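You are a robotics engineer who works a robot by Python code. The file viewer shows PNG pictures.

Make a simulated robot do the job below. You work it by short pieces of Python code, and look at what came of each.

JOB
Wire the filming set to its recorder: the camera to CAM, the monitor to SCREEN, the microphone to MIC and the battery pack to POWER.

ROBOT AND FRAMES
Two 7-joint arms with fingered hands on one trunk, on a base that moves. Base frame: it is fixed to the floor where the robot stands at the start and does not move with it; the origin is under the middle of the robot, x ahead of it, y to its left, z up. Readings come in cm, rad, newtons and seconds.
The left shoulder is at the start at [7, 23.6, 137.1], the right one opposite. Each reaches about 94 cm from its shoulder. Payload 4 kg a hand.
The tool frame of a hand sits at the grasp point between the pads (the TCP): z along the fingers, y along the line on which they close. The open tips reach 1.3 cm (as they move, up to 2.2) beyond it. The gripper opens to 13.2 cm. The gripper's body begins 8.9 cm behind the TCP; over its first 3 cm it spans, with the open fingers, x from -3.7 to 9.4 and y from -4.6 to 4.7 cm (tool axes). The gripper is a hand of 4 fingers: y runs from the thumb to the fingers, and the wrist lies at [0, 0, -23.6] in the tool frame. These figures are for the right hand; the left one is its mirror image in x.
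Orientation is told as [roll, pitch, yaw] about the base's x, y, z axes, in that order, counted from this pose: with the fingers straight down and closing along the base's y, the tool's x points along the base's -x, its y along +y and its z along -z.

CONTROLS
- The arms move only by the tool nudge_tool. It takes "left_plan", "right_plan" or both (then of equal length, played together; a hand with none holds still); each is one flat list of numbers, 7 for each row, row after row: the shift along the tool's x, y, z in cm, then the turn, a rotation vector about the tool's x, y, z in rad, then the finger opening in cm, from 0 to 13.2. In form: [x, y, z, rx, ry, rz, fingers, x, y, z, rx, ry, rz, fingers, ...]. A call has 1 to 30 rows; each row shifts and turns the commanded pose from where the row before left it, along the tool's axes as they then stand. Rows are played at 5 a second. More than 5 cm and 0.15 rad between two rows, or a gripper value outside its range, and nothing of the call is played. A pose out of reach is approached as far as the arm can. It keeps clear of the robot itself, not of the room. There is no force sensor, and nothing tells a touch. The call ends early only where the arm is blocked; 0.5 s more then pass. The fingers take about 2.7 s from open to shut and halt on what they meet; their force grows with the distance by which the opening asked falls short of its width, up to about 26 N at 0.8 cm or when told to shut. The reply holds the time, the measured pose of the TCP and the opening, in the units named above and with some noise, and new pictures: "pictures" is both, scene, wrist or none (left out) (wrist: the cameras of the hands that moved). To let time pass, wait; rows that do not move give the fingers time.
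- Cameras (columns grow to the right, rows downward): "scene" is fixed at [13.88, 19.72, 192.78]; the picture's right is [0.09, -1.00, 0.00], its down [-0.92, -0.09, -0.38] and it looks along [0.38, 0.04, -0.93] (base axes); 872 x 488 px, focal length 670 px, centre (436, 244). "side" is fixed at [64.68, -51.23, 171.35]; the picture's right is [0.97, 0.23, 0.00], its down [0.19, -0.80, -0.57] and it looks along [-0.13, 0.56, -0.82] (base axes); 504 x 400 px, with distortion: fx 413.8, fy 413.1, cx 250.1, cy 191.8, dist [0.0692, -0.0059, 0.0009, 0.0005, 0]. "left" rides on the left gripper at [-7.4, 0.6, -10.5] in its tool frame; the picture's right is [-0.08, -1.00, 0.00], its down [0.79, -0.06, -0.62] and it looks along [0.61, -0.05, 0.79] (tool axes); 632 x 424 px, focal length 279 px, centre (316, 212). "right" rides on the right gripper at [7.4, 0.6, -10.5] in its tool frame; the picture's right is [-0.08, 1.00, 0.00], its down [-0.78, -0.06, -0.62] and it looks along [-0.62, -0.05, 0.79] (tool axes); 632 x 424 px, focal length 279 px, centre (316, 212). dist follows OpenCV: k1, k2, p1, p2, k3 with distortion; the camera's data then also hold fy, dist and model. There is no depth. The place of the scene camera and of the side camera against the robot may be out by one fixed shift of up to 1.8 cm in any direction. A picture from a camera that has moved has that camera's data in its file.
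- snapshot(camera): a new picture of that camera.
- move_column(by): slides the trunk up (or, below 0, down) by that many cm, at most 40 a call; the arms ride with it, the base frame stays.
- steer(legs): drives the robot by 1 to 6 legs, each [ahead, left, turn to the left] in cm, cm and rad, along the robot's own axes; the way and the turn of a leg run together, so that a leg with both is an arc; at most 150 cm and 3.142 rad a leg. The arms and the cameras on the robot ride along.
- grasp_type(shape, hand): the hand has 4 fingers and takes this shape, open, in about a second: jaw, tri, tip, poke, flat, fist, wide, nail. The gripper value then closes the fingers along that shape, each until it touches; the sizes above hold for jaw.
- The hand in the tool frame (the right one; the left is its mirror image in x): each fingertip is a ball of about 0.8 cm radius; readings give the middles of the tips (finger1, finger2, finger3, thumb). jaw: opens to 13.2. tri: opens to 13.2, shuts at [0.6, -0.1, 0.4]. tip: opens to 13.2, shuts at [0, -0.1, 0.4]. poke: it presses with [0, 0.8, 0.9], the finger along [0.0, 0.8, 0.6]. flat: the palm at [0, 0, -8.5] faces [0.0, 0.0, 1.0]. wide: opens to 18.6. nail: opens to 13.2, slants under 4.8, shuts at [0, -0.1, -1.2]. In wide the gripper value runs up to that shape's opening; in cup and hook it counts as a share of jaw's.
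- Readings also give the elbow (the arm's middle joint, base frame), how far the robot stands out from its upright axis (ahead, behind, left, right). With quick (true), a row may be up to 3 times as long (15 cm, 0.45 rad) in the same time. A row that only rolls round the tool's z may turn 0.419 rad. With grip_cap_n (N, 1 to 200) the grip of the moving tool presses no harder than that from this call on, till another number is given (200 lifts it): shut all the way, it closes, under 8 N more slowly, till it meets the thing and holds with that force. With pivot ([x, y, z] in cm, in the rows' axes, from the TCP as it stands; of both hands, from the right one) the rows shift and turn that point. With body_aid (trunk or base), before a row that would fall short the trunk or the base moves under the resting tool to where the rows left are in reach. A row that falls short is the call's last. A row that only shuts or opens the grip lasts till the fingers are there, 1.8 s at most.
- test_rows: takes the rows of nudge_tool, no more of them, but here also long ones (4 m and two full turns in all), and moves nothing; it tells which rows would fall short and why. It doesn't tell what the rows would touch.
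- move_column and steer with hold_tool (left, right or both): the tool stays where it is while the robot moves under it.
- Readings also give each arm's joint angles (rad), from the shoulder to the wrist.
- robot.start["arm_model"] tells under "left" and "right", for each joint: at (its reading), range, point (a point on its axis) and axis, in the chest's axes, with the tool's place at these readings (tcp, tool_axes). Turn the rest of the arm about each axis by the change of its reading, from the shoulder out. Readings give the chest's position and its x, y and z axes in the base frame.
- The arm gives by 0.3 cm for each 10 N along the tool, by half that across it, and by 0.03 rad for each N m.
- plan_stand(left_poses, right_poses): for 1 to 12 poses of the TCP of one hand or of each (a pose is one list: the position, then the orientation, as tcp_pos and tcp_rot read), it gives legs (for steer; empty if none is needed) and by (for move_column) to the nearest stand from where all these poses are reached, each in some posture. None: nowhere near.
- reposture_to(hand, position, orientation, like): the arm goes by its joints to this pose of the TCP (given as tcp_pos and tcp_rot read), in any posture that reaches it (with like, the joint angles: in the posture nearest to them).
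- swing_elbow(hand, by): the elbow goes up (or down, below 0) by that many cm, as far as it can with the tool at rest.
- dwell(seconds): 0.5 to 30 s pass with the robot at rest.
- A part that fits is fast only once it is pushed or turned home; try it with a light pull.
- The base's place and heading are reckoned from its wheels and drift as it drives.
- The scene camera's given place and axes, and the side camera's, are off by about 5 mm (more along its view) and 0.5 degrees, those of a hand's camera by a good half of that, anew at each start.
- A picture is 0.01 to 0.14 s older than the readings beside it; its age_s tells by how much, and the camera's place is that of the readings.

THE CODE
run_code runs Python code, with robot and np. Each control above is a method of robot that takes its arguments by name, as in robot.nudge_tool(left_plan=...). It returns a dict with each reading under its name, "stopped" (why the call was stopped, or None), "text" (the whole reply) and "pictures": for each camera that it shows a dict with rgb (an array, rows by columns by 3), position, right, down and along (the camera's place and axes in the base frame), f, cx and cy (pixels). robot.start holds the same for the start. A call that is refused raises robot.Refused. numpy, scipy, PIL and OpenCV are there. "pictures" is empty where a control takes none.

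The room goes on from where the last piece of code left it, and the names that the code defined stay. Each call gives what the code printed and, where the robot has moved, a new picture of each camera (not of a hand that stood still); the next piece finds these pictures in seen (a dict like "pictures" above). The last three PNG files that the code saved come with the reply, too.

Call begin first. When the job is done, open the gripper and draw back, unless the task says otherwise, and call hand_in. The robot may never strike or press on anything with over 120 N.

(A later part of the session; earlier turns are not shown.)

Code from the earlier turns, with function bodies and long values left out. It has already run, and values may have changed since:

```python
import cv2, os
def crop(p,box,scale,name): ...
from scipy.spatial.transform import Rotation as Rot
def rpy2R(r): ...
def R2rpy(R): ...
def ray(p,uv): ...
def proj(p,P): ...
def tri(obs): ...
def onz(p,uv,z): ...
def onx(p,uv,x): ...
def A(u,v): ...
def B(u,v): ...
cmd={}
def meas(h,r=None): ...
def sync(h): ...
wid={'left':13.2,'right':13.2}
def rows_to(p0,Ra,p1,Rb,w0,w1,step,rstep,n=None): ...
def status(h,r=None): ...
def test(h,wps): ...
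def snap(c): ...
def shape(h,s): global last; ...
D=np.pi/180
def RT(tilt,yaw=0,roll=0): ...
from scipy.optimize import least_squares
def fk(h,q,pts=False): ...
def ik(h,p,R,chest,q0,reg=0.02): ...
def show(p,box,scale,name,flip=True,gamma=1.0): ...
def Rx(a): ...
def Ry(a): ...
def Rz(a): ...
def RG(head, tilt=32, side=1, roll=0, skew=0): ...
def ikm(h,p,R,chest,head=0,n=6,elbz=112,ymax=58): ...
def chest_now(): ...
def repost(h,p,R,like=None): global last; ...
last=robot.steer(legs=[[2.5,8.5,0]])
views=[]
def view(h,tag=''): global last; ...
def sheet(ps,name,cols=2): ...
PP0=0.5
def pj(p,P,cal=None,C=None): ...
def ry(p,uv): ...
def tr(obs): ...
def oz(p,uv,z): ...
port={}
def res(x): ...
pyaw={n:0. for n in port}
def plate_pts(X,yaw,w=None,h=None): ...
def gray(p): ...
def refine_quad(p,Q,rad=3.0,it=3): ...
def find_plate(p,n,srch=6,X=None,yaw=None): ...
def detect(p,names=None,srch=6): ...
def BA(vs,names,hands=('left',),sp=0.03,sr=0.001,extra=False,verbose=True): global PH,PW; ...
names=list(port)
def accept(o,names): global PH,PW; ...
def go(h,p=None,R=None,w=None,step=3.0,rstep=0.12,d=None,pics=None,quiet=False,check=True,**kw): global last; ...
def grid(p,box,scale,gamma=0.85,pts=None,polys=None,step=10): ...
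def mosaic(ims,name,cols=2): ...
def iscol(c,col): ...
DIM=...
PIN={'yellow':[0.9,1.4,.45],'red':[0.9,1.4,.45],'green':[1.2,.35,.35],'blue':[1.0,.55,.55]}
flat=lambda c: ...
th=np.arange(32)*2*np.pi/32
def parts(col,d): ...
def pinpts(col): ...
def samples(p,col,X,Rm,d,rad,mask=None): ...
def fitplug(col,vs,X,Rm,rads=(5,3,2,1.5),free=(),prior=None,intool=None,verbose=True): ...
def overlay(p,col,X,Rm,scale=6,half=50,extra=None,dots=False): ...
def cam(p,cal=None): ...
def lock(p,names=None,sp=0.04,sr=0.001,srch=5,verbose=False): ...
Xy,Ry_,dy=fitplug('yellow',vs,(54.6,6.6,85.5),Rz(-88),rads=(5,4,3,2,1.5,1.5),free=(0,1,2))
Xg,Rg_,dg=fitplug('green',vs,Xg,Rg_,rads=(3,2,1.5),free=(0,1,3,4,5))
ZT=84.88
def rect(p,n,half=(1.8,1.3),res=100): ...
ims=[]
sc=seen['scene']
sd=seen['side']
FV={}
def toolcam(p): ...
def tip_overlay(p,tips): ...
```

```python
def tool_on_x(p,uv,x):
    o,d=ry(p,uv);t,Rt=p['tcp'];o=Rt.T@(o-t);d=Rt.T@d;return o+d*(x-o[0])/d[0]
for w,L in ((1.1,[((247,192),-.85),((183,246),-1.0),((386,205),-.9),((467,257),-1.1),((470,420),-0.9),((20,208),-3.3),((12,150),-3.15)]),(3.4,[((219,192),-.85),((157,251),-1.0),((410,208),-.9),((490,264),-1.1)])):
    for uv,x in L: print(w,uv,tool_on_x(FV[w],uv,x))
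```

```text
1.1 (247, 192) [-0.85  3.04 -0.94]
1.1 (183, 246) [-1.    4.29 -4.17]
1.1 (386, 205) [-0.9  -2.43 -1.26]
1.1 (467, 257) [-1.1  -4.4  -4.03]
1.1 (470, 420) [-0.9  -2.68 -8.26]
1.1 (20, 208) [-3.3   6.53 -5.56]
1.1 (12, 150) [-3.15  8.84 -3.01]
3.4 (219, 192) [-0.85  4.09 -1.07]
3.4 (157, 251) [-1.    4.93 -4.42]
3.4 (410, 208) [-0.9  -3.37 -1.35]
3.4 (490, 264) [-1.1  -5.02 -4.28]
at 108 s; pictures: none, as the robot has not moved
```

```python
def chain(pts,n=4):
    out=[]
    for (a,ra),(b,rb) in zip(pts[:-1],pts[1:]):
        for s in np.arange(n)/n: out.append(np.r_[np.array(a)*(1-s)+np.array(b)*s,ra*(1-s)+rb*s])
    out.append(np.r_[pts[-1][0],pts[-1][1]]);return out
SH={'left':'tip','right':'jaw'}
def handsph(h,w,shp=None):
    shp=shp or SH[h];sx=1 if h=='right' else -1;S_=[];lab=[]
    def add(n,L): S_.extend(L);lab.extend([n]*len(L))
    def fing(x): return chain([((x,w/2+.78,.5),.8),((x,w/2+2.45-0.19*max(0,w-3.4),-1.0-.08*max(0,w-3.4)),.9),((x,4+.28*w-.1*max(0,w-3.4),-4.2),1.15),((x,3,-9),1.2)])
    add('f2',fing(0))
    add('th',chain([((0,-w/2-.98,.4),.9),((0,-w/2-1.8+.1*max(0,w-3.4),-1.3),.95),((0,-4.1-.27*w+.07*max(0,w-3.4),-4.1),1.25),((0,-2.6,-8.5),1.3)]))
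    for n,x in(('f1',2.3*sx),('f3',-2.3*sx)):
        add(n,chain([((x,10.3,-1.1),.8),((x,8.8,-3),.9),((x,6.5,-5.6),1.1),((x,3,-9),1.2)]) if shp=='tip' else fing(x))
    add('palm',[np.r_[x,y,z,2.2] for x in(-1.8,1.8) for y in(-2.5,0,2.5) for z in(-10.8,-13)])
    add('wrist',[np.r_[0,0,z,4.6] for z in(-16,-20,-24)]+[np.r_[-5*sx,0,-14,2]])
    add('cam',[np.r_[8*sx,.6,-11.3,2.0],np.r_[6*sx,.6,-13.5,1.6],np.r_[8.5*sx,.6,-14,1.3]])
    return np.array(S_),np.array(lab)
def box(c,half,yaw): return (np.array(c,float),np.array(half,float),Rz(yaw))
def setboxes():
    global BOX
    def dev(n,dep,wd,ht,dy=0):
        y=pyaw[n]/D;return box(np.r_[port[n][:2],ZT+ht/2]+Rz(y)@[dep/2,dy,0],(dep/2,wd/2,ht/2),y)
    def rel(n,off,half): y=pyaw[n]/D;return box(np.r_[port[n][:2],ZT]+Rz(y)@np.array(off,float),half,y)
    BOX={'rec':dev('MIC',9,22.8,7.3,2.7),'bat':dev('bat',8.5,8.2,9),'mic':dev('mic',8.5,8.2,7),'michead':rel('mic',(4.3,0,14),(2,2,7.5)),
     'mon':dev('mon',8.5,12,7),'screen':rel('mon',(5.2,0,14.3),(1.1,9.2,6.3)),'cam':dev('cam',8.6,10.2,10.8),'lens':rel('cam',(4.3,8.7,5.5),(3.5,3.8,3.5)),'handle':rel('cam',(4.3,1,12.3),(.9,4.5,1.8)),
     'table':box((61,-20,ZT-2),(17.5,89,2),2.6),'wallB':box((88,10,100),(10,100,100),2.6),'wallL':box((40,79,100),(100,10,100),2.6)}
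port['mon']=np.array([51.6,-10.1,88.86]);pyaw['mon']=2.6*D;port['cam']=np.array([43.4,46.7,88.86]);pyaw['cam']=2.6*D
setboxes();CAPS={}
def wsph(h,p,R,w,shp=None):
    S_,lab=handsph(h,w,shp);return np.c_[p+S_[:,:3]@R.T,S_[:,3]],lab
def clear(h,p,R,w,shp=None,other=True,lim=1.5,skip=()):
    W_,lab=wsph(h,np.array(p,float),R,w,shp);out=[]
    def rep(n,d):
        for l in np.unique(lab):
            m=d[lab==l].min()
            if m<lim and (n,l) not in skip and n not in skip: out.append((round(float(m),2),n,str(l)))
    for n,(c,hf,Rb) in BOX.items():
        q=np.abs((W_[:,:3]-c)@Rb)-hf;rep(n,np.linalg.norm(np.maximum(q,0),axis=1)+np.minimum(q.max(1),0)-W_[:,3])
    if other:
        o='left' if h=='right' else 'right';O,_=wsph(o,*cmd[o],wid[o])
        rep(o,(np.linalg.norm(W_[:,None,:3]-O[None,:,:3],axis=2)-O[None,:,3]).min(1)-W_[:,3])
    return sorted(out)
def pathclear(h,wps,w,lim=1.5,**kw):
    p0,Ra=cmd[h];worst={}
    for p1,Rb in wps:
        p1=np.array(p1,float);rv=Rot.from_matrix(Ra.T@Rb).as_rotvec()
        for s in np.linspace(0,1,12):
            for d,n,l in clear(h,p0+(p1-p0)*s,Ra@Rot.from_rotvec(rv*s).as_matrix(),w,lim=lim,**kw): worst[n,l]=min(worst.get((n,l),9),d)
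        p0,Ra=p1,Rb
    return sorted((d,)+k for k,d in worst.items())
PINCH=np.array([0,-0.1,0.47])
def grasp_pose(X,head,back=1.6,tilt=30,side=-1,roll=0,skew=0,hz=0.87):
    R=RG(head,tilt,side,roll,skew);c=np.array(X,float)-Rz(head)[:,0]*back;c[2]=ZT+hz
    return c-R@PINCH,R
gp,gR=grasp_pose(Xy,-88.5);print(gp,clear('left',gp,gR,3.4))
ip=port['SCR']+[-1.6,0,.3];print(clear('left',ip,RG(0,30,-1),2.1))
test('left',[((55,20,100),RG(-88.5,30,-1)),(gp,gR),((55,8,100),gR),((56,-5,113),gR),((56,14,100),RG(0,30,-1)),(ip,RG(0,30,-1))])
```

```text
[54.6   8.44 86.16] [(0.03, 'table', 'th'), (0.04, 'table', 'f2'), (0.28, 'table', 'f1')]
[(-3.19, 'right', 'wrist'), (0.49, 'rec', 'th'), (0.53, 'rec', 'f2'), (1.26, 'mic', 'f3')]
16 left hand would fall short: row 7, 8, 9, 10, 11, 12, 13, 14, 15, 16 (row 7: the arm would meet the other arm; short by 3.0 cm and 0.0 rad; the last pose is in reach with the trunk moved by 5.0 cm; with body_aid the robot looks for a place from which the rows are in reach)
left fingertips at the last pose, as now bent (base frame): [[61.1, 5.3, 88.8], [63.9, 14.3, 88.4], [65.0, 5.3, 91.1], [63.8, 17.1, 88.6]]
at 108 s; pictures: scene, side
```

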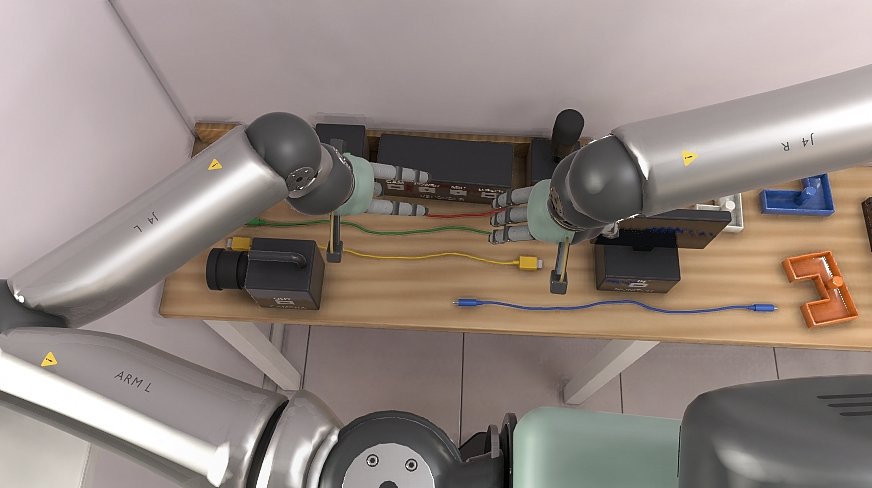

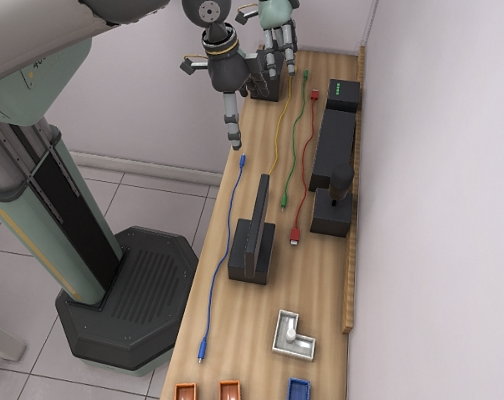

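```python
def view(h,tag='',wait=0.5,lk=True,names=None,verbose=False):
    global last
    if wait: last=robot.dwell(seconds=wait)
    p=dict(snap(h)); p['hand']=h; p['tag']=tag; p['tcp']=meas(h); p['st']={k:(meas(k),last[k+'_width'],SH[k],np.array(last[k+'_fingertips'])) for k in ('left','right')}
    views.append(p)
    if lk: lock(p,names or GOOD,verbose=verbose)
    return p
GOOD=list(names)
wps=[((46,-2,108),RG(0,12)),((45,-9,96),RG(0,15)),((45,-12,93),RG(25,25)),((46,-24,100),RG(40,15))]
print(pathclear('right',wps,13.2));test('right',wps)
mv=[]
for p,R in wps:
    go('right',p,R); mv.append(view('right'))
sheet(mv,'a.png')
```

```text
[]
6 every row is in reach
right fingertips at the last pose, as now bent (base frame): [[39.6, -19.6, 98.7], [41.3, -18.2, 99.3], [43.0, -16.8, 99.9], [51.0, -29.7, 99.5]]
right t 109.7 pos [ 46.08  -2.07 107.9 ] rot [0.002, -0.214, 0.0] w 13.16 err [ 0.08 -0.07 -0.1 ] rerr [ 0.1 -0.3  0. ] elb [46.51, -25.83, 151.61] q [2.009, 0.147, -1.939, 2.262, -1.171, -0.038, 2.068]  
right t 111.7 pos [44.93 -8.96 95.83] rot [0.0, -0.265, -0.001] w 13.16 err [-0.07  0.04 -0.17] rerr [-0.  -0.2 -0.1] elb [48.59, -29.11, 142.43] q [1.785, 0.225, -2.218, 2.309, -1.084, -0.466, 1.984]  
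right t 113.5 pos [ 44.96 -12.05  92.82] rot [0.003, -0.444, 0.432] w 13.16 err [-0.04 -0.05 -0.18] rerr [ 0.3 -0.3 -0.2] elb [43.59, -43.07, 133.72] q [1.517, 0.654, -2.203, 2.375, -0.84, -0.892, 1.007]  
right t 115.4 pos [ 46.03 -24.03  99.88] rot [0.006, -0.271, 0.698] w 13.16 err [ 0.03 -0.03 -0.12] rerr [ 0.6 -0.2  0.1] elb [30.65, -54.99, 139.0] q [1.777, 1.173, -2.112, 2.416, -1.021, -0.323, 0.426]
at 116 s; pictures: scene, right, side, a.png
```

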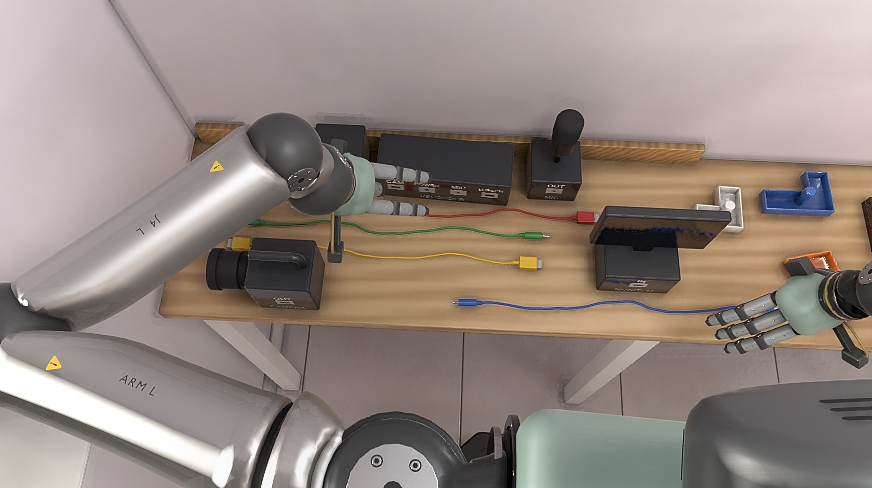

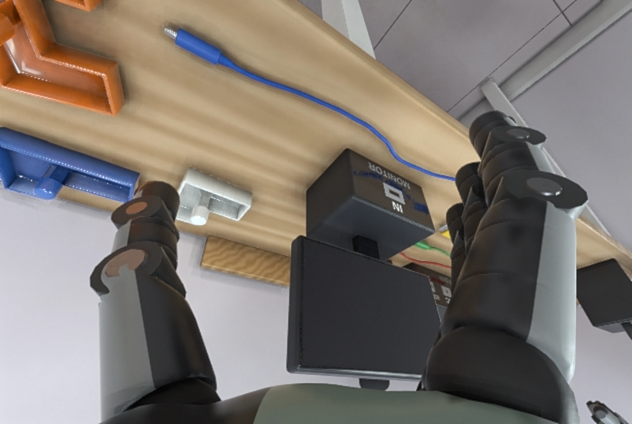

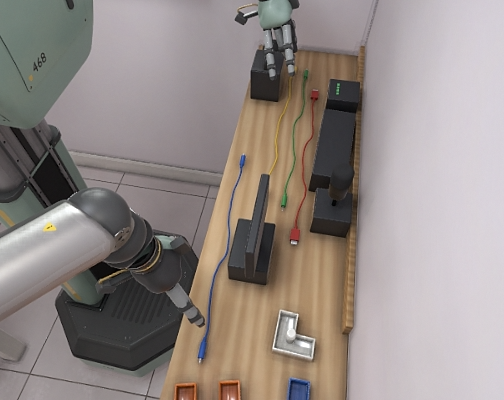

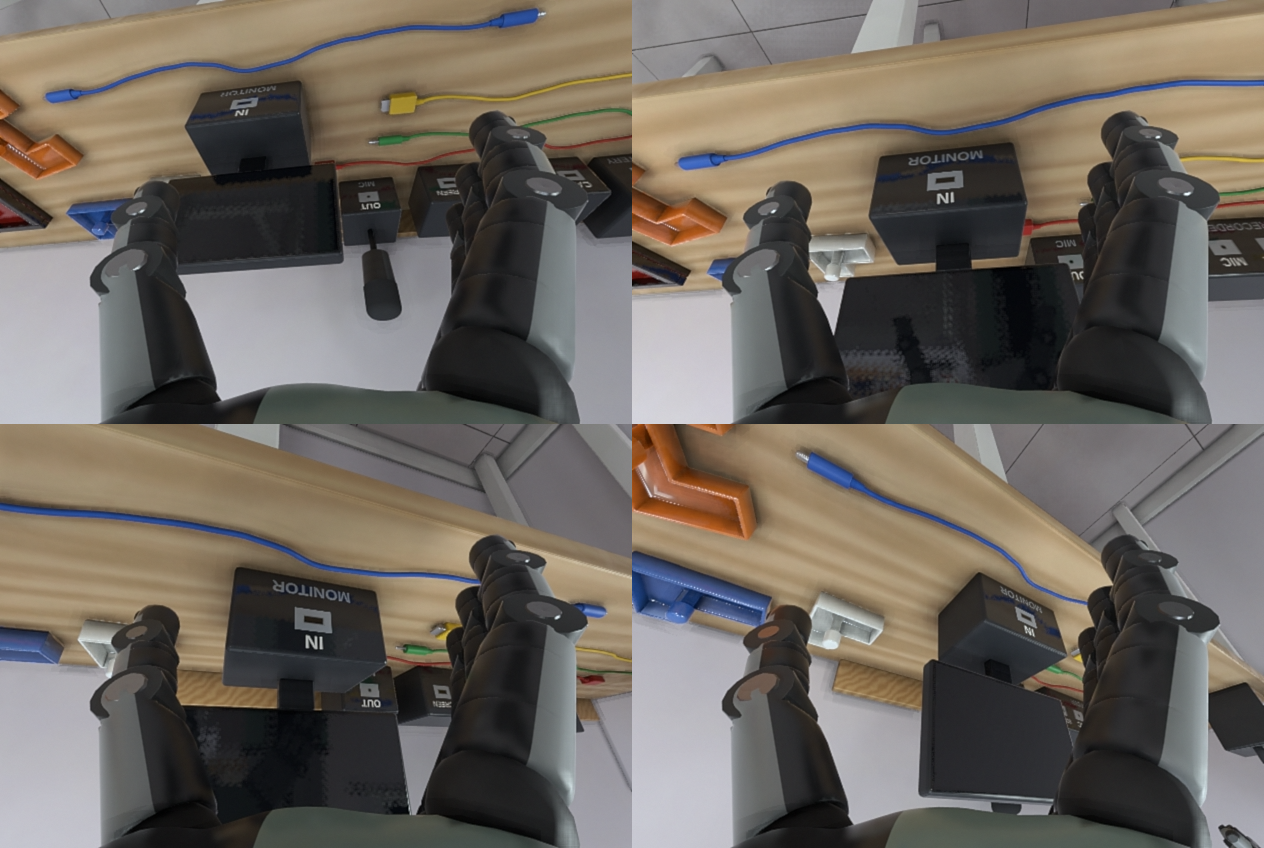

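```python
def fitport(n,vs,srch=6,it=2,fixz=None):
    for k in range(it):
        ob=[(p,find_plate(p,n,srch if k==0 else 3)) for p in vs];ob=[(p,Q) for p,Q in ob if Q is not None]
        if not ob: print(n,'not found');return False
        def f(x): return np.concatenate([(pj(p,plate_pts(x[:3],x[3]))-Q).ravel()/.3 for p,Q in ob]+[[(x[2]-88.86)/(fixz or 1),(x[3]-pyaw[n])/0.1]])
        s=least_squares(f,np.r_[port[n],pyaw[n]],loss='soft_l1',f_scale=2);old=port[n];port[n]=s.x[:3];pyaw[n]=s.x[3]
    print(n,port[n],'yaw %.2f'%(pyaw[n]/D),len(ob),'views rms %.2f'%(np.std(s.fun[:-2])*.3));setboxes();return True
port['mon']=tr([(mv[0],(244,103)),(mv[1],(312,180)),(mv[2],(312,197)),(mv[3],(393,192))])[0];print(port['mon'])
fitport('mon',mv)
X=oz(views[10],(488,25),88.86);print('cam',X);port['cam']=X;fitport('cam',[views[10]],fixz=0.02)
Xb=oz(mv[3],(178,36),85.47);print(Xb)
DIM['blue']=DIM['green'].copy()
Xb,Rb_,db=fitplug('blue',[mv[0],mv[1],mv[3]],Xb,Rz(-88),rads=(5,4,3,2,1.5),free=(0,1,3,4,5));DIM['blue']=db
ims=[overlay(p,'blue',Xb,Rb_,5,40) for p in (mv[1],mv[3])]
mosaic(ims,'a.png')
go('right',(48,-34,108),RG(70,15))
go('left',(55,20,100),RG(-88.5,30,-1),w=3.8)
go('left',gp+[0,0,3.0]);v=view('left',verbose=True)
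X1,R1,_=fitplug('yellow',[v]+[views[i] for i in (3,6,12,17)],Xy,Ry_,rads=(3,2,1.5));mosaic([overlay(v,'yellow',X1,R1,6,80,dots=True)],'b.png',1)
```

```text
[51.41 -9.64 88.82]
mon [51.37 -9.6  88.85] yaw 2.67 4 views rms 0.39
cam [42.99 46.88 88.86]
cam [42.97 47.04 88.86] yaw 2.33 1 views rms 0.08
[ 50.72 -32.54  85.47]
blue X [ 50.64 -32.64  85.51] ypr [-87.8   -2.48  -0.02] n [56, 73, 96] med|r| 0.38 sd [0.01 0.01 0.02] [0.06 0.75 0.44] ('dims', array([2.94, 1.13, 1.13, 1.6 , 0.42, 0.14]))
right t 117.8 pos [ 47.91 -34.07 107.84] rot [-0.001, -0.263, 1.22] w 13.16 err [-0.09 -0.07 -0.16] rerr [ 0.  -0.1 -0.1] elb [21.51, -58.3, 138.78] q [1.979, 1.447, -1.974, 2.225, -1.302, 0.15, -0.431]  
left t 121.6 pos [55.04 19.97 99.59] rot [0.004, 0.513, 1.604] w 3.86 err [ 0.04 -0.03 -0.41] rerr [0.6 0.2 0.3] elb [32.69, 52.63, 134.93] q [1.482, 1.101, -1.773, 1.934, -0.934, 0.204, -0.705]  
left t 123.4 pos [54.58  8.41 88.84] rot [0.002, 0.513, 1.604] w 3.86 err [-0.02 -0.03 -0.32] rerr [0.6 0.1 0.3] elb [39.61, 45.59, 127.87] q [1.241, 0.782, -1.799, 1.784, -0.737, -0.023, -0.649]  
no plates
yellow X [54.76  6.58 85.47] ypr [-88.88  -1.62  -0.65] n [78, 125, 69, 88, 91] med|r| 0.21 sd [0.01 0.   0.01] [0.29 0.21 0.09]
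at 124 s; pictures: scene, right, left, side, a.png, b.png
```

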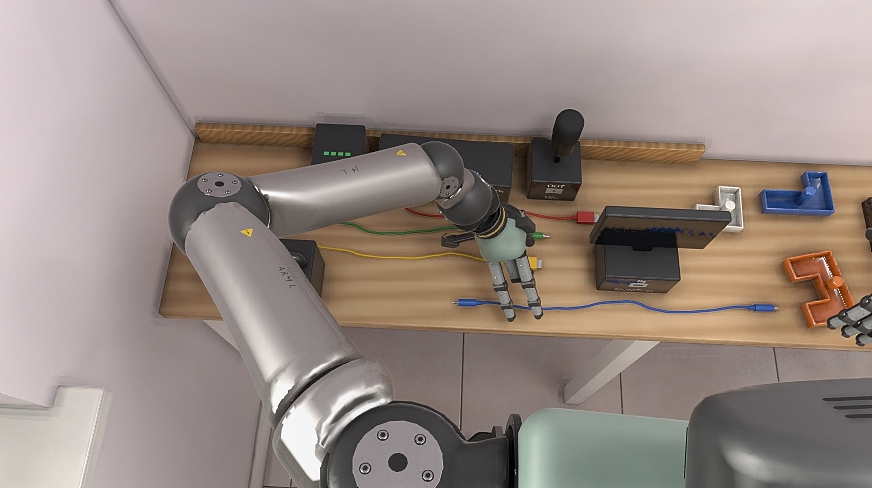

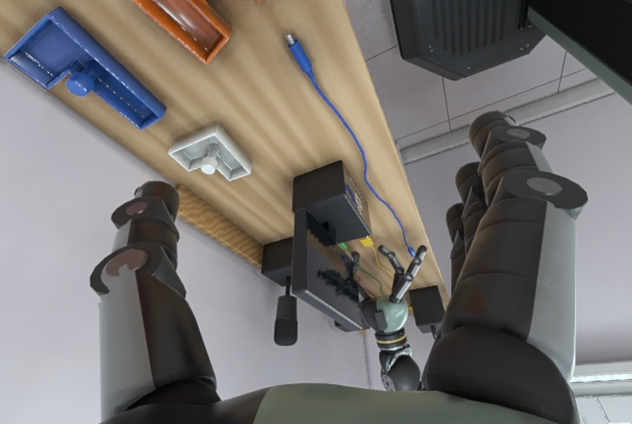

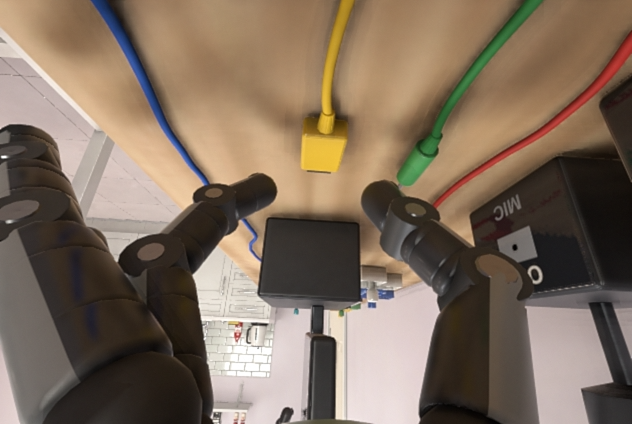

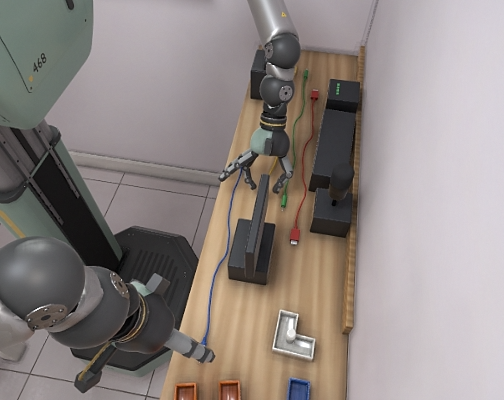

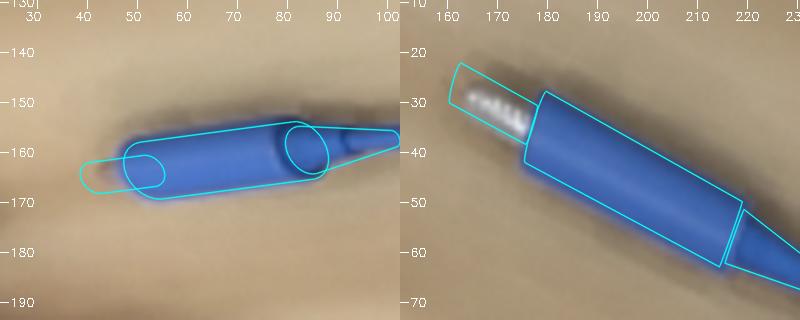

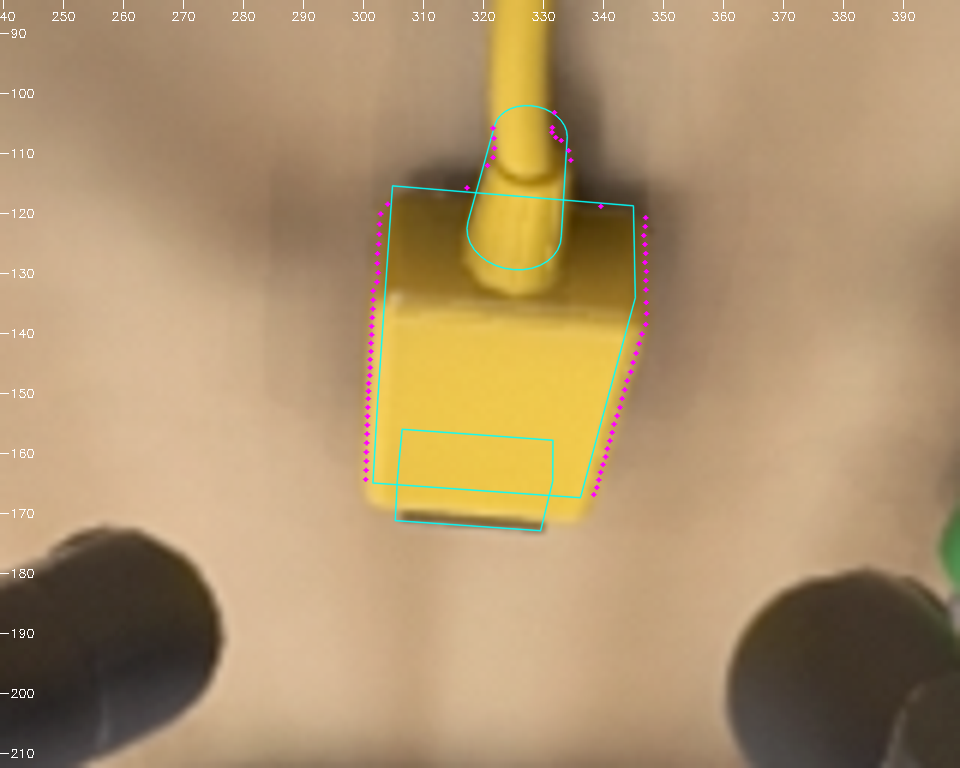

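```python
rs=[robot.snapshot(camera='left') for i in range(8)]
print(rs[0].keys());print(rs[0]['text'][:300])
print(np.array([r['pictures']['left']['position'] for r in rs]).std(0)*10,np.array([r['pictures']['left']['along'] for r in rs]).std(0)*1000)
rs=[robot.dwell(seconds=0.5) for i in range(6)]
print(np.array([r['left_tcp_pos'] for r in rs]));print(np.array([r['left_tcp_rot'] for r in rs])*1000)
print(detect(v,['mic'],10))
mosaic([grid(v,(470,190,570,290),6,polys=[(pj(v,plate_pts(port['mic'],pyaw['mic'])),(0,255,255))])],'a.png',1)
```

```text
dict_keys(['stopped', 'text', 'taken', 'pictures'])
taken
[0. 0. 0.] [0. 0. 0.]
[[54.6   8.42 88.84]
 [54.6   8.42 88.84]
 [54.6   8.41 88.84]
 [54.6   8.41 88.84]
 [54.6   8.41 88.84]
 [54.6   8.41 88.84]]
[[   2.  513. 1606.]
 [   2.  513. 1606.]
 [   2.  513. 1606.]
 [   2.  513. 1606.]
 [   2.  513. 1606.]
 [   2.  513. 1606.]]
[]
at 127 s; pictures: scene, side, a.png
```

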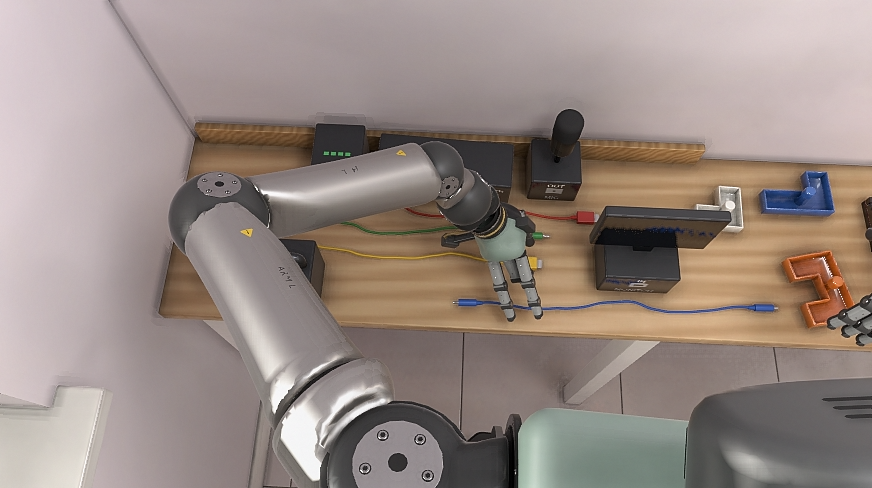

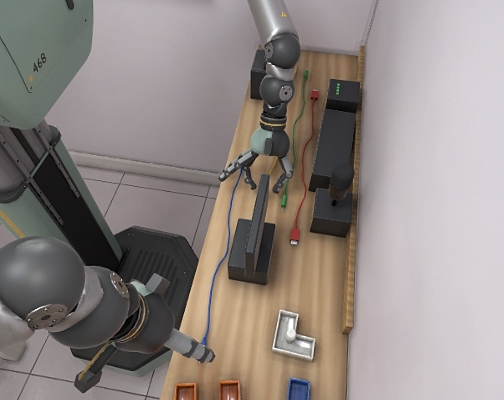

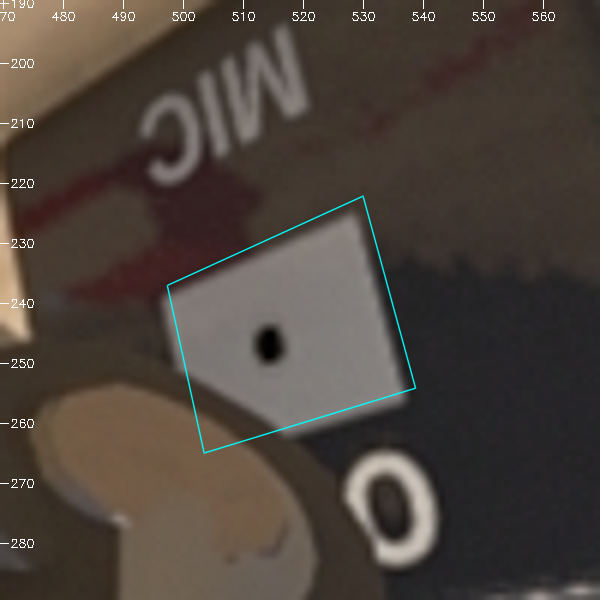

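```python
def goto(h,p=None,R=None,tol=0.06,n=2,**kw):
    global last
    p=cmd[h][0].copy() if p is None else np.array(p,float);R=cmd[h][1] if R is None else R
    go(h,p,R,quiet=True,**kw)
    for i in range(n):
        last=robot.dwell(seconds=0.5);m,Rm=meas(h)
        if np.linalg.norm(m-p)<tol and np.linalg.norm(Rot.from_matrix(Rm@R.T).as_rotvec())<0.004: break
        sync(h);go(h,p,R,quiet=True)
    status(h)
def rel_plug(col,v,X,Rm,sp=0.15,sr=0.02):
    X0,R0_=X.copy(),Rm.copy()
    return fitplug(col,[v],X,Rm,rads=(5,3,2,1.5),prior=lambda a,b:np.r_[(a-X0)/sp*5,Rot.from_matrix(R0_.T@b).as_rotvec()/sr*5])[:2]
Ry0=Rz(-88.7)
X1,R1=rel_plug('yellow',v,Xy,Ry0)
goto('left',gp+[0,0,0.5],gR);v=view('left',lk=False)
X1,R1=rel_plug('yellow',v,Xy,Ry0)
t,Rt=v['tcp'];print('plug in tool',Rt.T@(X1-t),last['left_fingertips'])
mosaic([overlay(v,'yellow',X1,R1,6,80,dots=True,extra=tip_overlay(v,last['left_fingertips']))],'b.png',1)
```

```text
yellow X [54.78  6.4  85.5 ] ypr [-89.05  -1.66  -0.34] n [110] med|r| 0.14 sd [0.03 0.   0.02] [0.35 0.3  0.13] 
left t 129.8 pos [54.56  8.36 86.54] rot [0.005, 0.523, 1.595] w 3.95 err [-0.04 -0.08 -0.12] rerr [ 0.   0.2 -0.3] elb [39.38, 45.04, 126.38] q [1.197, 0.759, -1.808, 1.726, -0.696, -0.009, -0.703]  
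yellow X [54.58  6.46 85.41] ypr [-88.9   -1.63  -0.37] n [106] med|r| 0.18 sd [0.02 0.01 0.01] [0.33 0.23 0.15] 
plug in tool [1.09 0.03 1.98] [[-2.31, 10.31, -1.27], [0.03, 2.73, 0.43], [2.28, 10.27, -1.3], [0.01, -2.83, 0.38]]
at 130 s; pictures: scene, left, side, b.png
```

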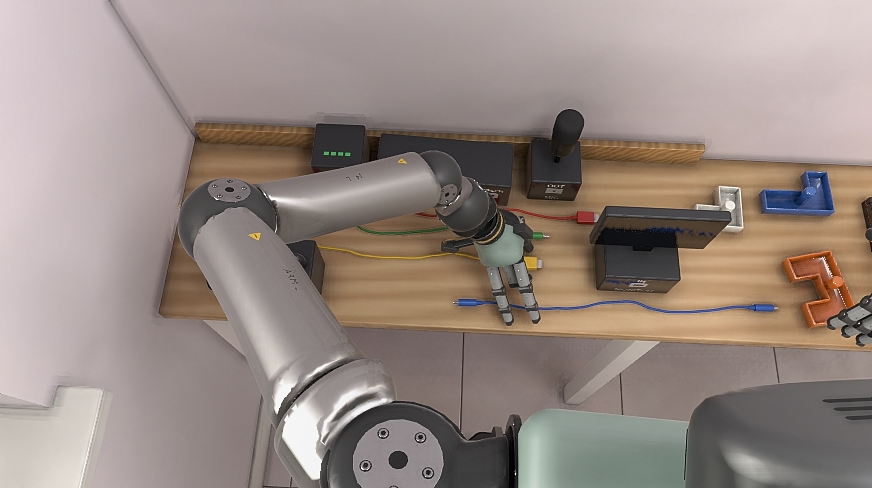

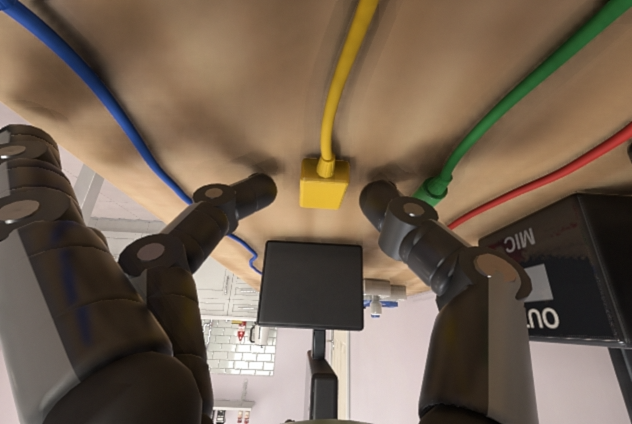

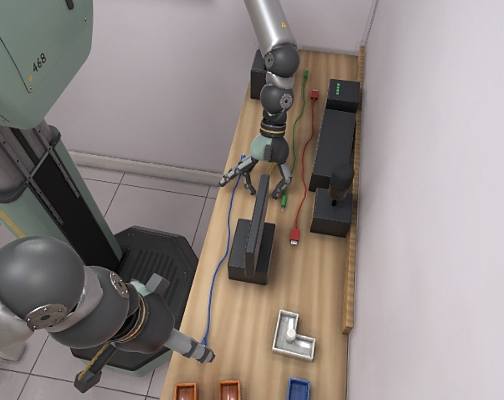

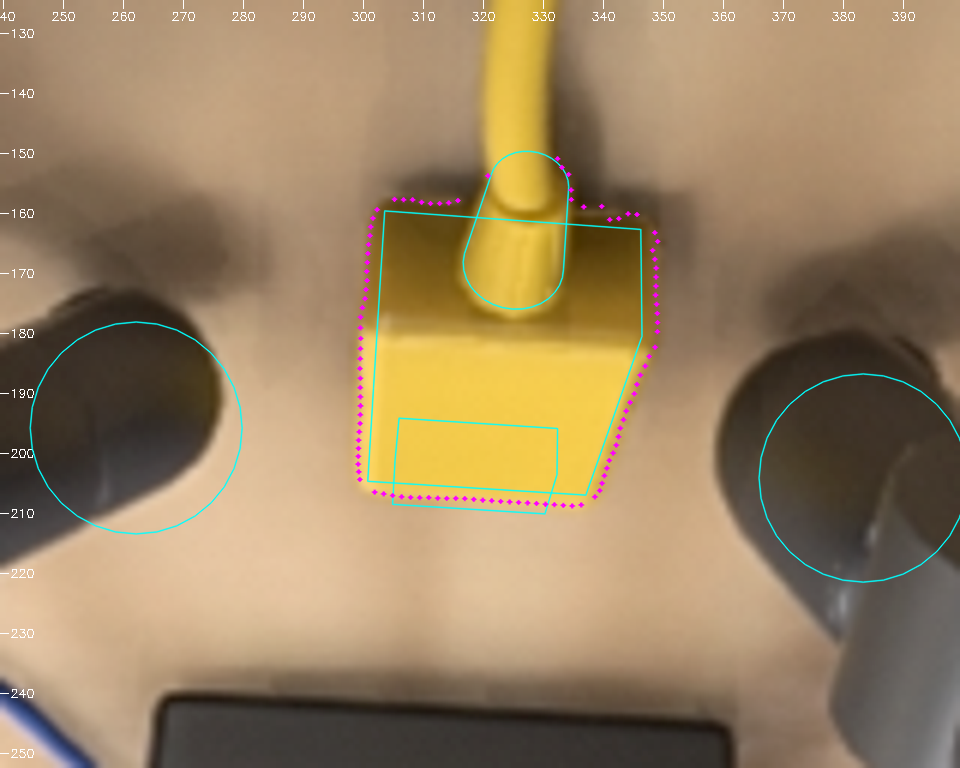

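```python
def tool_at(p,uv,dep):
    o,R=toolcam(p);return o+R@np.array([(uv[0]-p['cx']+PP0)/p['f'],(uv[1]-p['cy']+PP0)/p['f'],1])*dep
o,Rc=toolcam(v);dep=(PINCH-o)@Rc[:,2];print(dep,tool_at(v,(318,194),dep),tool_at(v,(259,190),dep),tool_at(v,(378,198),dep))
PINCHH={'left':tool_at(v,(318,194),dep),'right':PINCH.copy()}
def grasp_pose(h,X,head,back=1.6,tilt=30,side=-1,roll=0,skew=0,hz=0.85,zt=None):
    R=RG(head,tilt,side,roll,skew);c=np.array(X,float)-Rz(head)[:,0]*back;c[2]=(zt or ZT)+hz
    return c-R@PINCHH[h],R
gp2,gR2=grasp_pose('left',X1,-88.8);print(gp2,meas('left')[0])
def nudge(h,d,R=None,w=None,**kw):
    return go(h,cmd[h][0]+np.array(d,float),R,w,**kw)
nudge('left',gp2-meas('left')[0],step=0.15);v=view('left',lk=False);status('left');print(last['left_fingertips'])
X1,R1=rel_plug('yellow',v,X1,Ry0)
mosaic([overlay(v,'yellow',X1,R1,6,80,dots=True)],'b.png',1)
```

```text
12.80613425019236 [-0.15  0.21  0.61] [-0.08  2.92  0.72] [-0.23 -2.55  0.5 ]
[54.75  8.24 86.33] [54.57  8.39 86.58]
left t 131.2 pos [54.74  8.36 86.46] rot [0.001, 0.524, 1.594] w 3.84 err [-0.04  0.08  0.05] rerr [-0.   0.  -0.2] elb [39.83, 44.77, 126.42] q [1.197, 0.757, -1.808, 1.719, -0.695, -0.009, -0.705]  
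left t 131.7 pos [54.71  8.33 86.49] rot [-0.003, 0.526, 1.593] w 3.83 err [-0.07  0.05  0.08] rerr [-0.1 -0.2 -0.1] elb [39.83, 44.77, 126.42] q [1.197, 0.757, -1.808, 1.721, -0.693, -0.009, -0.705]  
[[-2.31, 10.31, -1.27], [0.03, 2.73, 0.43], [2.28, 10.27, -1.3], [0.02, -2.76, 0.28]]
yellow X [54.8   6.35 85.38] ypr [-88.82  -2.2   -0.21] n [109] med|r| 0.15 sd [0.02 0.01 0.01] [0.26 0.21 0.14]
at 132 s; pictures: scene, side, b.png
```

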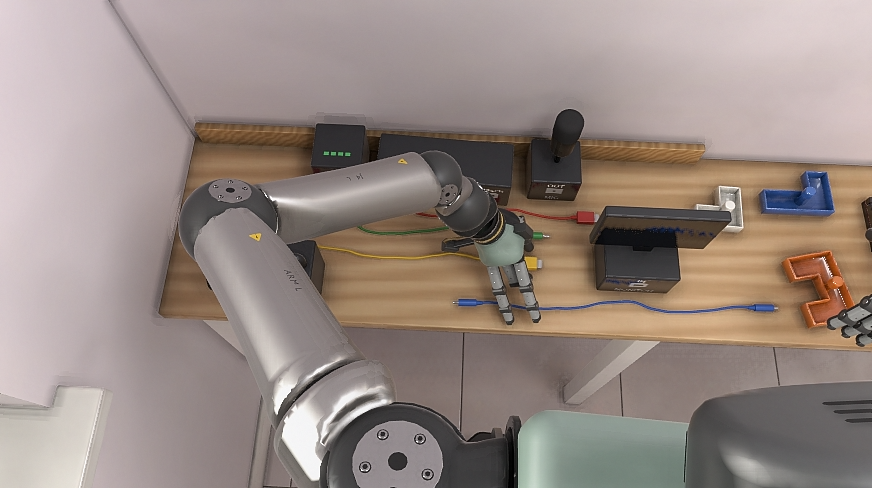

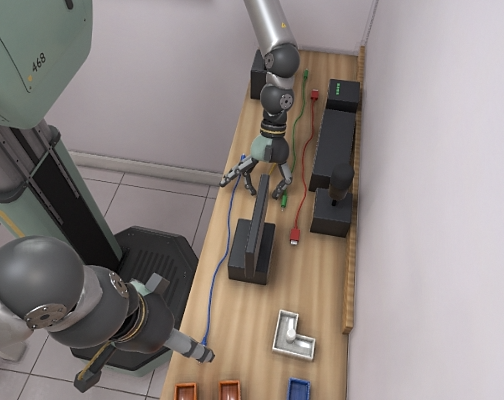

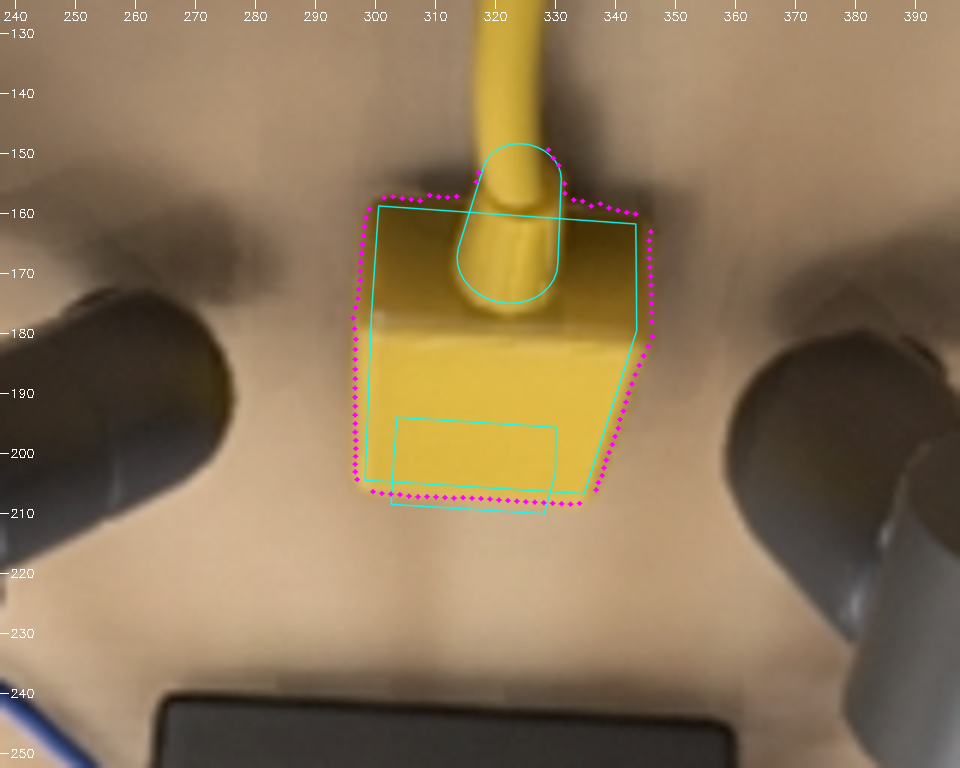

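```python
def shift(a,b,box):
    x0,y0,x1,y1=box
    A_=a['rgb'][y0:y1,x0:x1].astype(np.float32).mean(2);B_=b['rgb'].astype(np.float32).mean(2)
    M=np.array([[1,0,x0],[0,1,y0]],np.float32)
    r=cv2.matchTemplate(B_[max(0,y0-25):y1+25,max(0,x0-25):x1+25],A_,cv2.TM_CCOEFF_NORMED);j=np.unravel_index(r.argmax(),r.shape)
    M[0,2]=max(0,x0-25)+j[1];M[1,2]=max(0,y0-25)+j[0]
    cc,M=cv2.findTransformECC(A_,B_,M,cv2.MOTION_TRANSLATION,(3,60,1e-5),None,3)
    return np.array([M[0,2]-x0,M[1,2]-y0])
v0=v;z0=cmd['left'][0][2]
for dz in (0.1,0.1,0.1,0.1,0.1,-0.1,-0.1,-0.1,-0.1,-0.1,-0.1):
    nudge('left',(0,0,dz),quiet=True);v=view('left',lk=False);views.pop()
    print('%.2f'%(cmd['left'][0][2]-z0),meas('left')[0],'plug',shift(v0,v,(290,170,352,218)),'f2',shift(v0,v,(235,178,282,215)),'th',shift(v0,v,(353,186,400,225)))
```

```text
0.10 [54.7   8.2  86.57] plug [ 0.06 -1.79] f2 [-0.04  0.09] th [6.91 0.13]
0.20 [54.77  8.27 86.61] plug [-2.59 -2.11] f2 [-0.01  0.06] th [ 4.29 -0.25]
0.30 [54.8   8.36 86.63] plug [-1.   -1.19] f2 [-0.03  0.05] th [0.41 0.26]
0.40 [54.79  8.38 86.67] plug [-0.91 -1.72] f2 [-0.04  0.1 ] th [2.04 0.34]
0.50 [54.74  8.36 86.74] plug [-0.82 -4.12] f2 [-0.09  0.19] th [2.12 0.42]
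0.40 [54.64  8.35 86.59] plug [-0.39 -1.91] f2 [-0.06  0.1 ] th [2.06 0.31]
0.30 [54.64  8.24 86.41] plug [-0.13 -1.5 ] f2 [-0.01  0.07] th [2.   0.26]
0.20 [54.72  8.13 86.48] plug [-2.88 -0.92] f2 [0.01 0.01] th [0.68 0.19]
0.10 [54.7   8.14 86.49] plug [-2.39 -1.09] f2 [0.02 0.01] th [ 1.07 -0.06]
0.00 [54.73  8.11 86.45] plug [-2.99 -0.61] f2 [ 0.18 -0.06] th [0.81 0.26]
-0.10 [54.68  8.13 86.46] plug [-2.08 -0.39] f2 [ 0.13 -0.02] th [1.74 0.18]
at 143 s; pictures: scene, side
```

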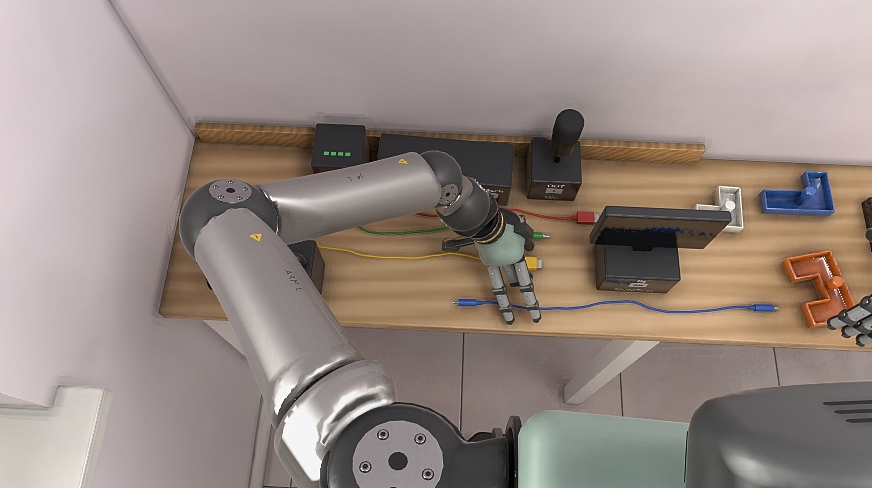

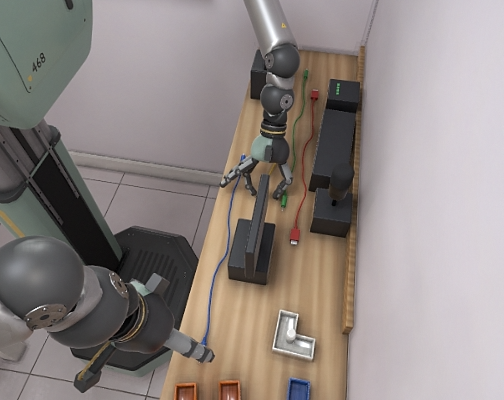

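```python
PINCHH['left']=tool_at(v0,(318,194),13.15);print(PINCHH)
nudge('left',(0,0,0.3),quiet=True)
go('left',w=2.4,quiet=True);va=view('left',lk=False)
go('left',w=0,quiet=True);vb=view('left',lk=False,wait=1.0);status('left');print(last['left_fingertips'])
mosaic([grid(va,(240,120,400,240),4),grid(vb,(240,120,400,240),4)],'b.png')
```

```text
{'left': array([ 0.14, -0.01,  0.9 ]), 'right': array([ 0.  , -0.1 ,  0.47])}
left t 147.6 pos [54.73  8.26 86.5 ] rot [0.005, 0.524, 1.597] w 1.65 err [-0.05 -0.02 -0.11] rerr [-0.   0.2 -0.1] elb [39.77, 44.9, 126.38] q [1.196, 0.756, -1.805, 1.719, -0.7, -0.007, -0.702]  
[[-2.26, 8.95, -0.31], [-0.03, 1.53, 0.53], [2.29, 8.4, 0.13], [0.0, -1.68, 0.27]]
at 148 s; pictures: scene, left, side, b.png
```

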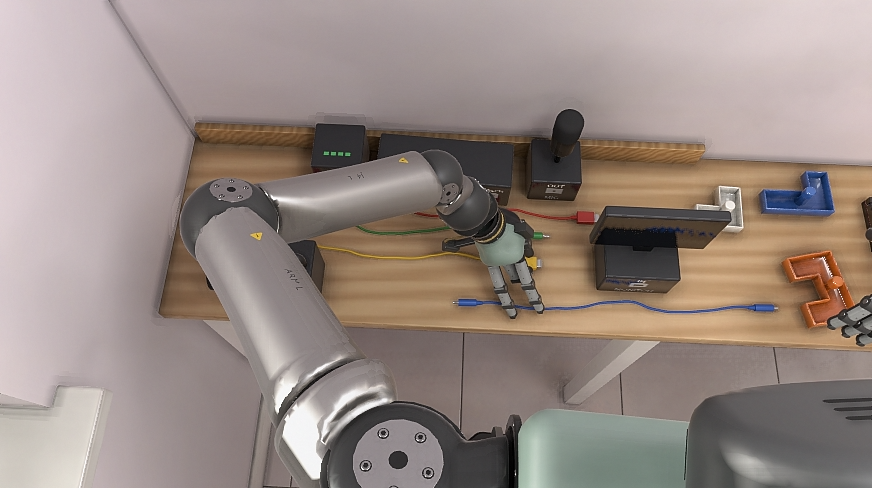

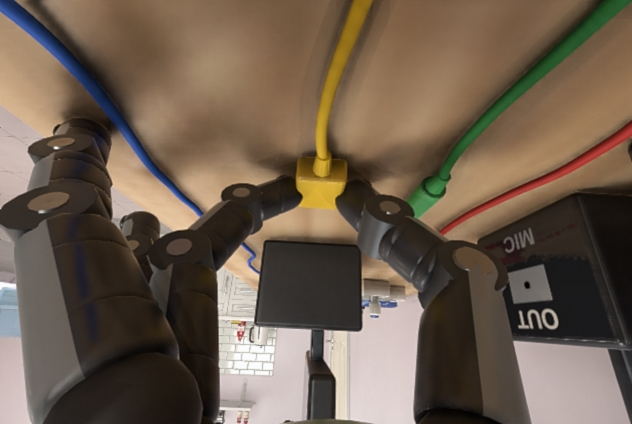

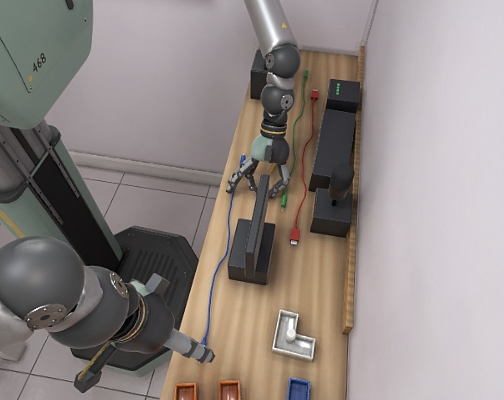

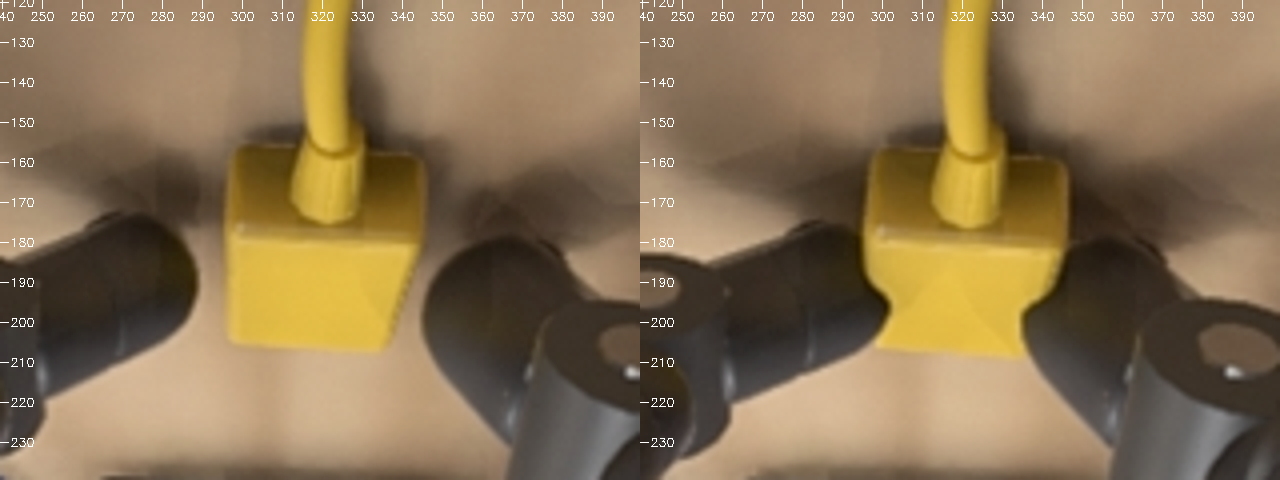

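```python
nudge('left',(0,0,2.5),step=0.6);vc=view('left',lk=False);print(last['left_fingertips'])
nudge('left',(0,1,6),step=1.5);vd=view('left',lk=False,wait=1.5);print(last['left_fingertips'])
mosaic([grid(vc,(240,120,400,240),4),grid(vd,(240,120,400,240),4)],'b.png')
```

```text
left t 149.1 pos [54.82  8.38 88.9 ] rot [0.0, 0.522, 1.595] w 1.48 err [ 0.04  0.1  -0.21] rerr [ 0.1  0.  -0.1] elb [39.52, 45.3, 127.63] q [1.23, 0.782, -1.784, 1.777, -0.738, -0.012, -0.668]  
[[-2.32, 7.64, 0.5], [0.05, 1.49, 0.44], [2.37, 7.59, 0.42], [-0.01, -1.56, 0.32]]
left t 151.6 pos [54.78  9.39 94.99] rot [0.0, 0.522, 1.595] w 1.48 err [ 0.    0.11 -0.12] rerr [ 0.1  0.  -0.1] elb [39.02, 47.37, 131.17] q [1.347, 0.853, -1.758, 1.897, -0.827, 0.026, -0.578]  
[[-2.32, 7.64, 0.5], [0.05, 1.49, 0.44], [2.37, 7.59, 0.42], [-0.01, -1.56, 0.32]]
at 154 s; pictures: scene, left, side, b.png
```

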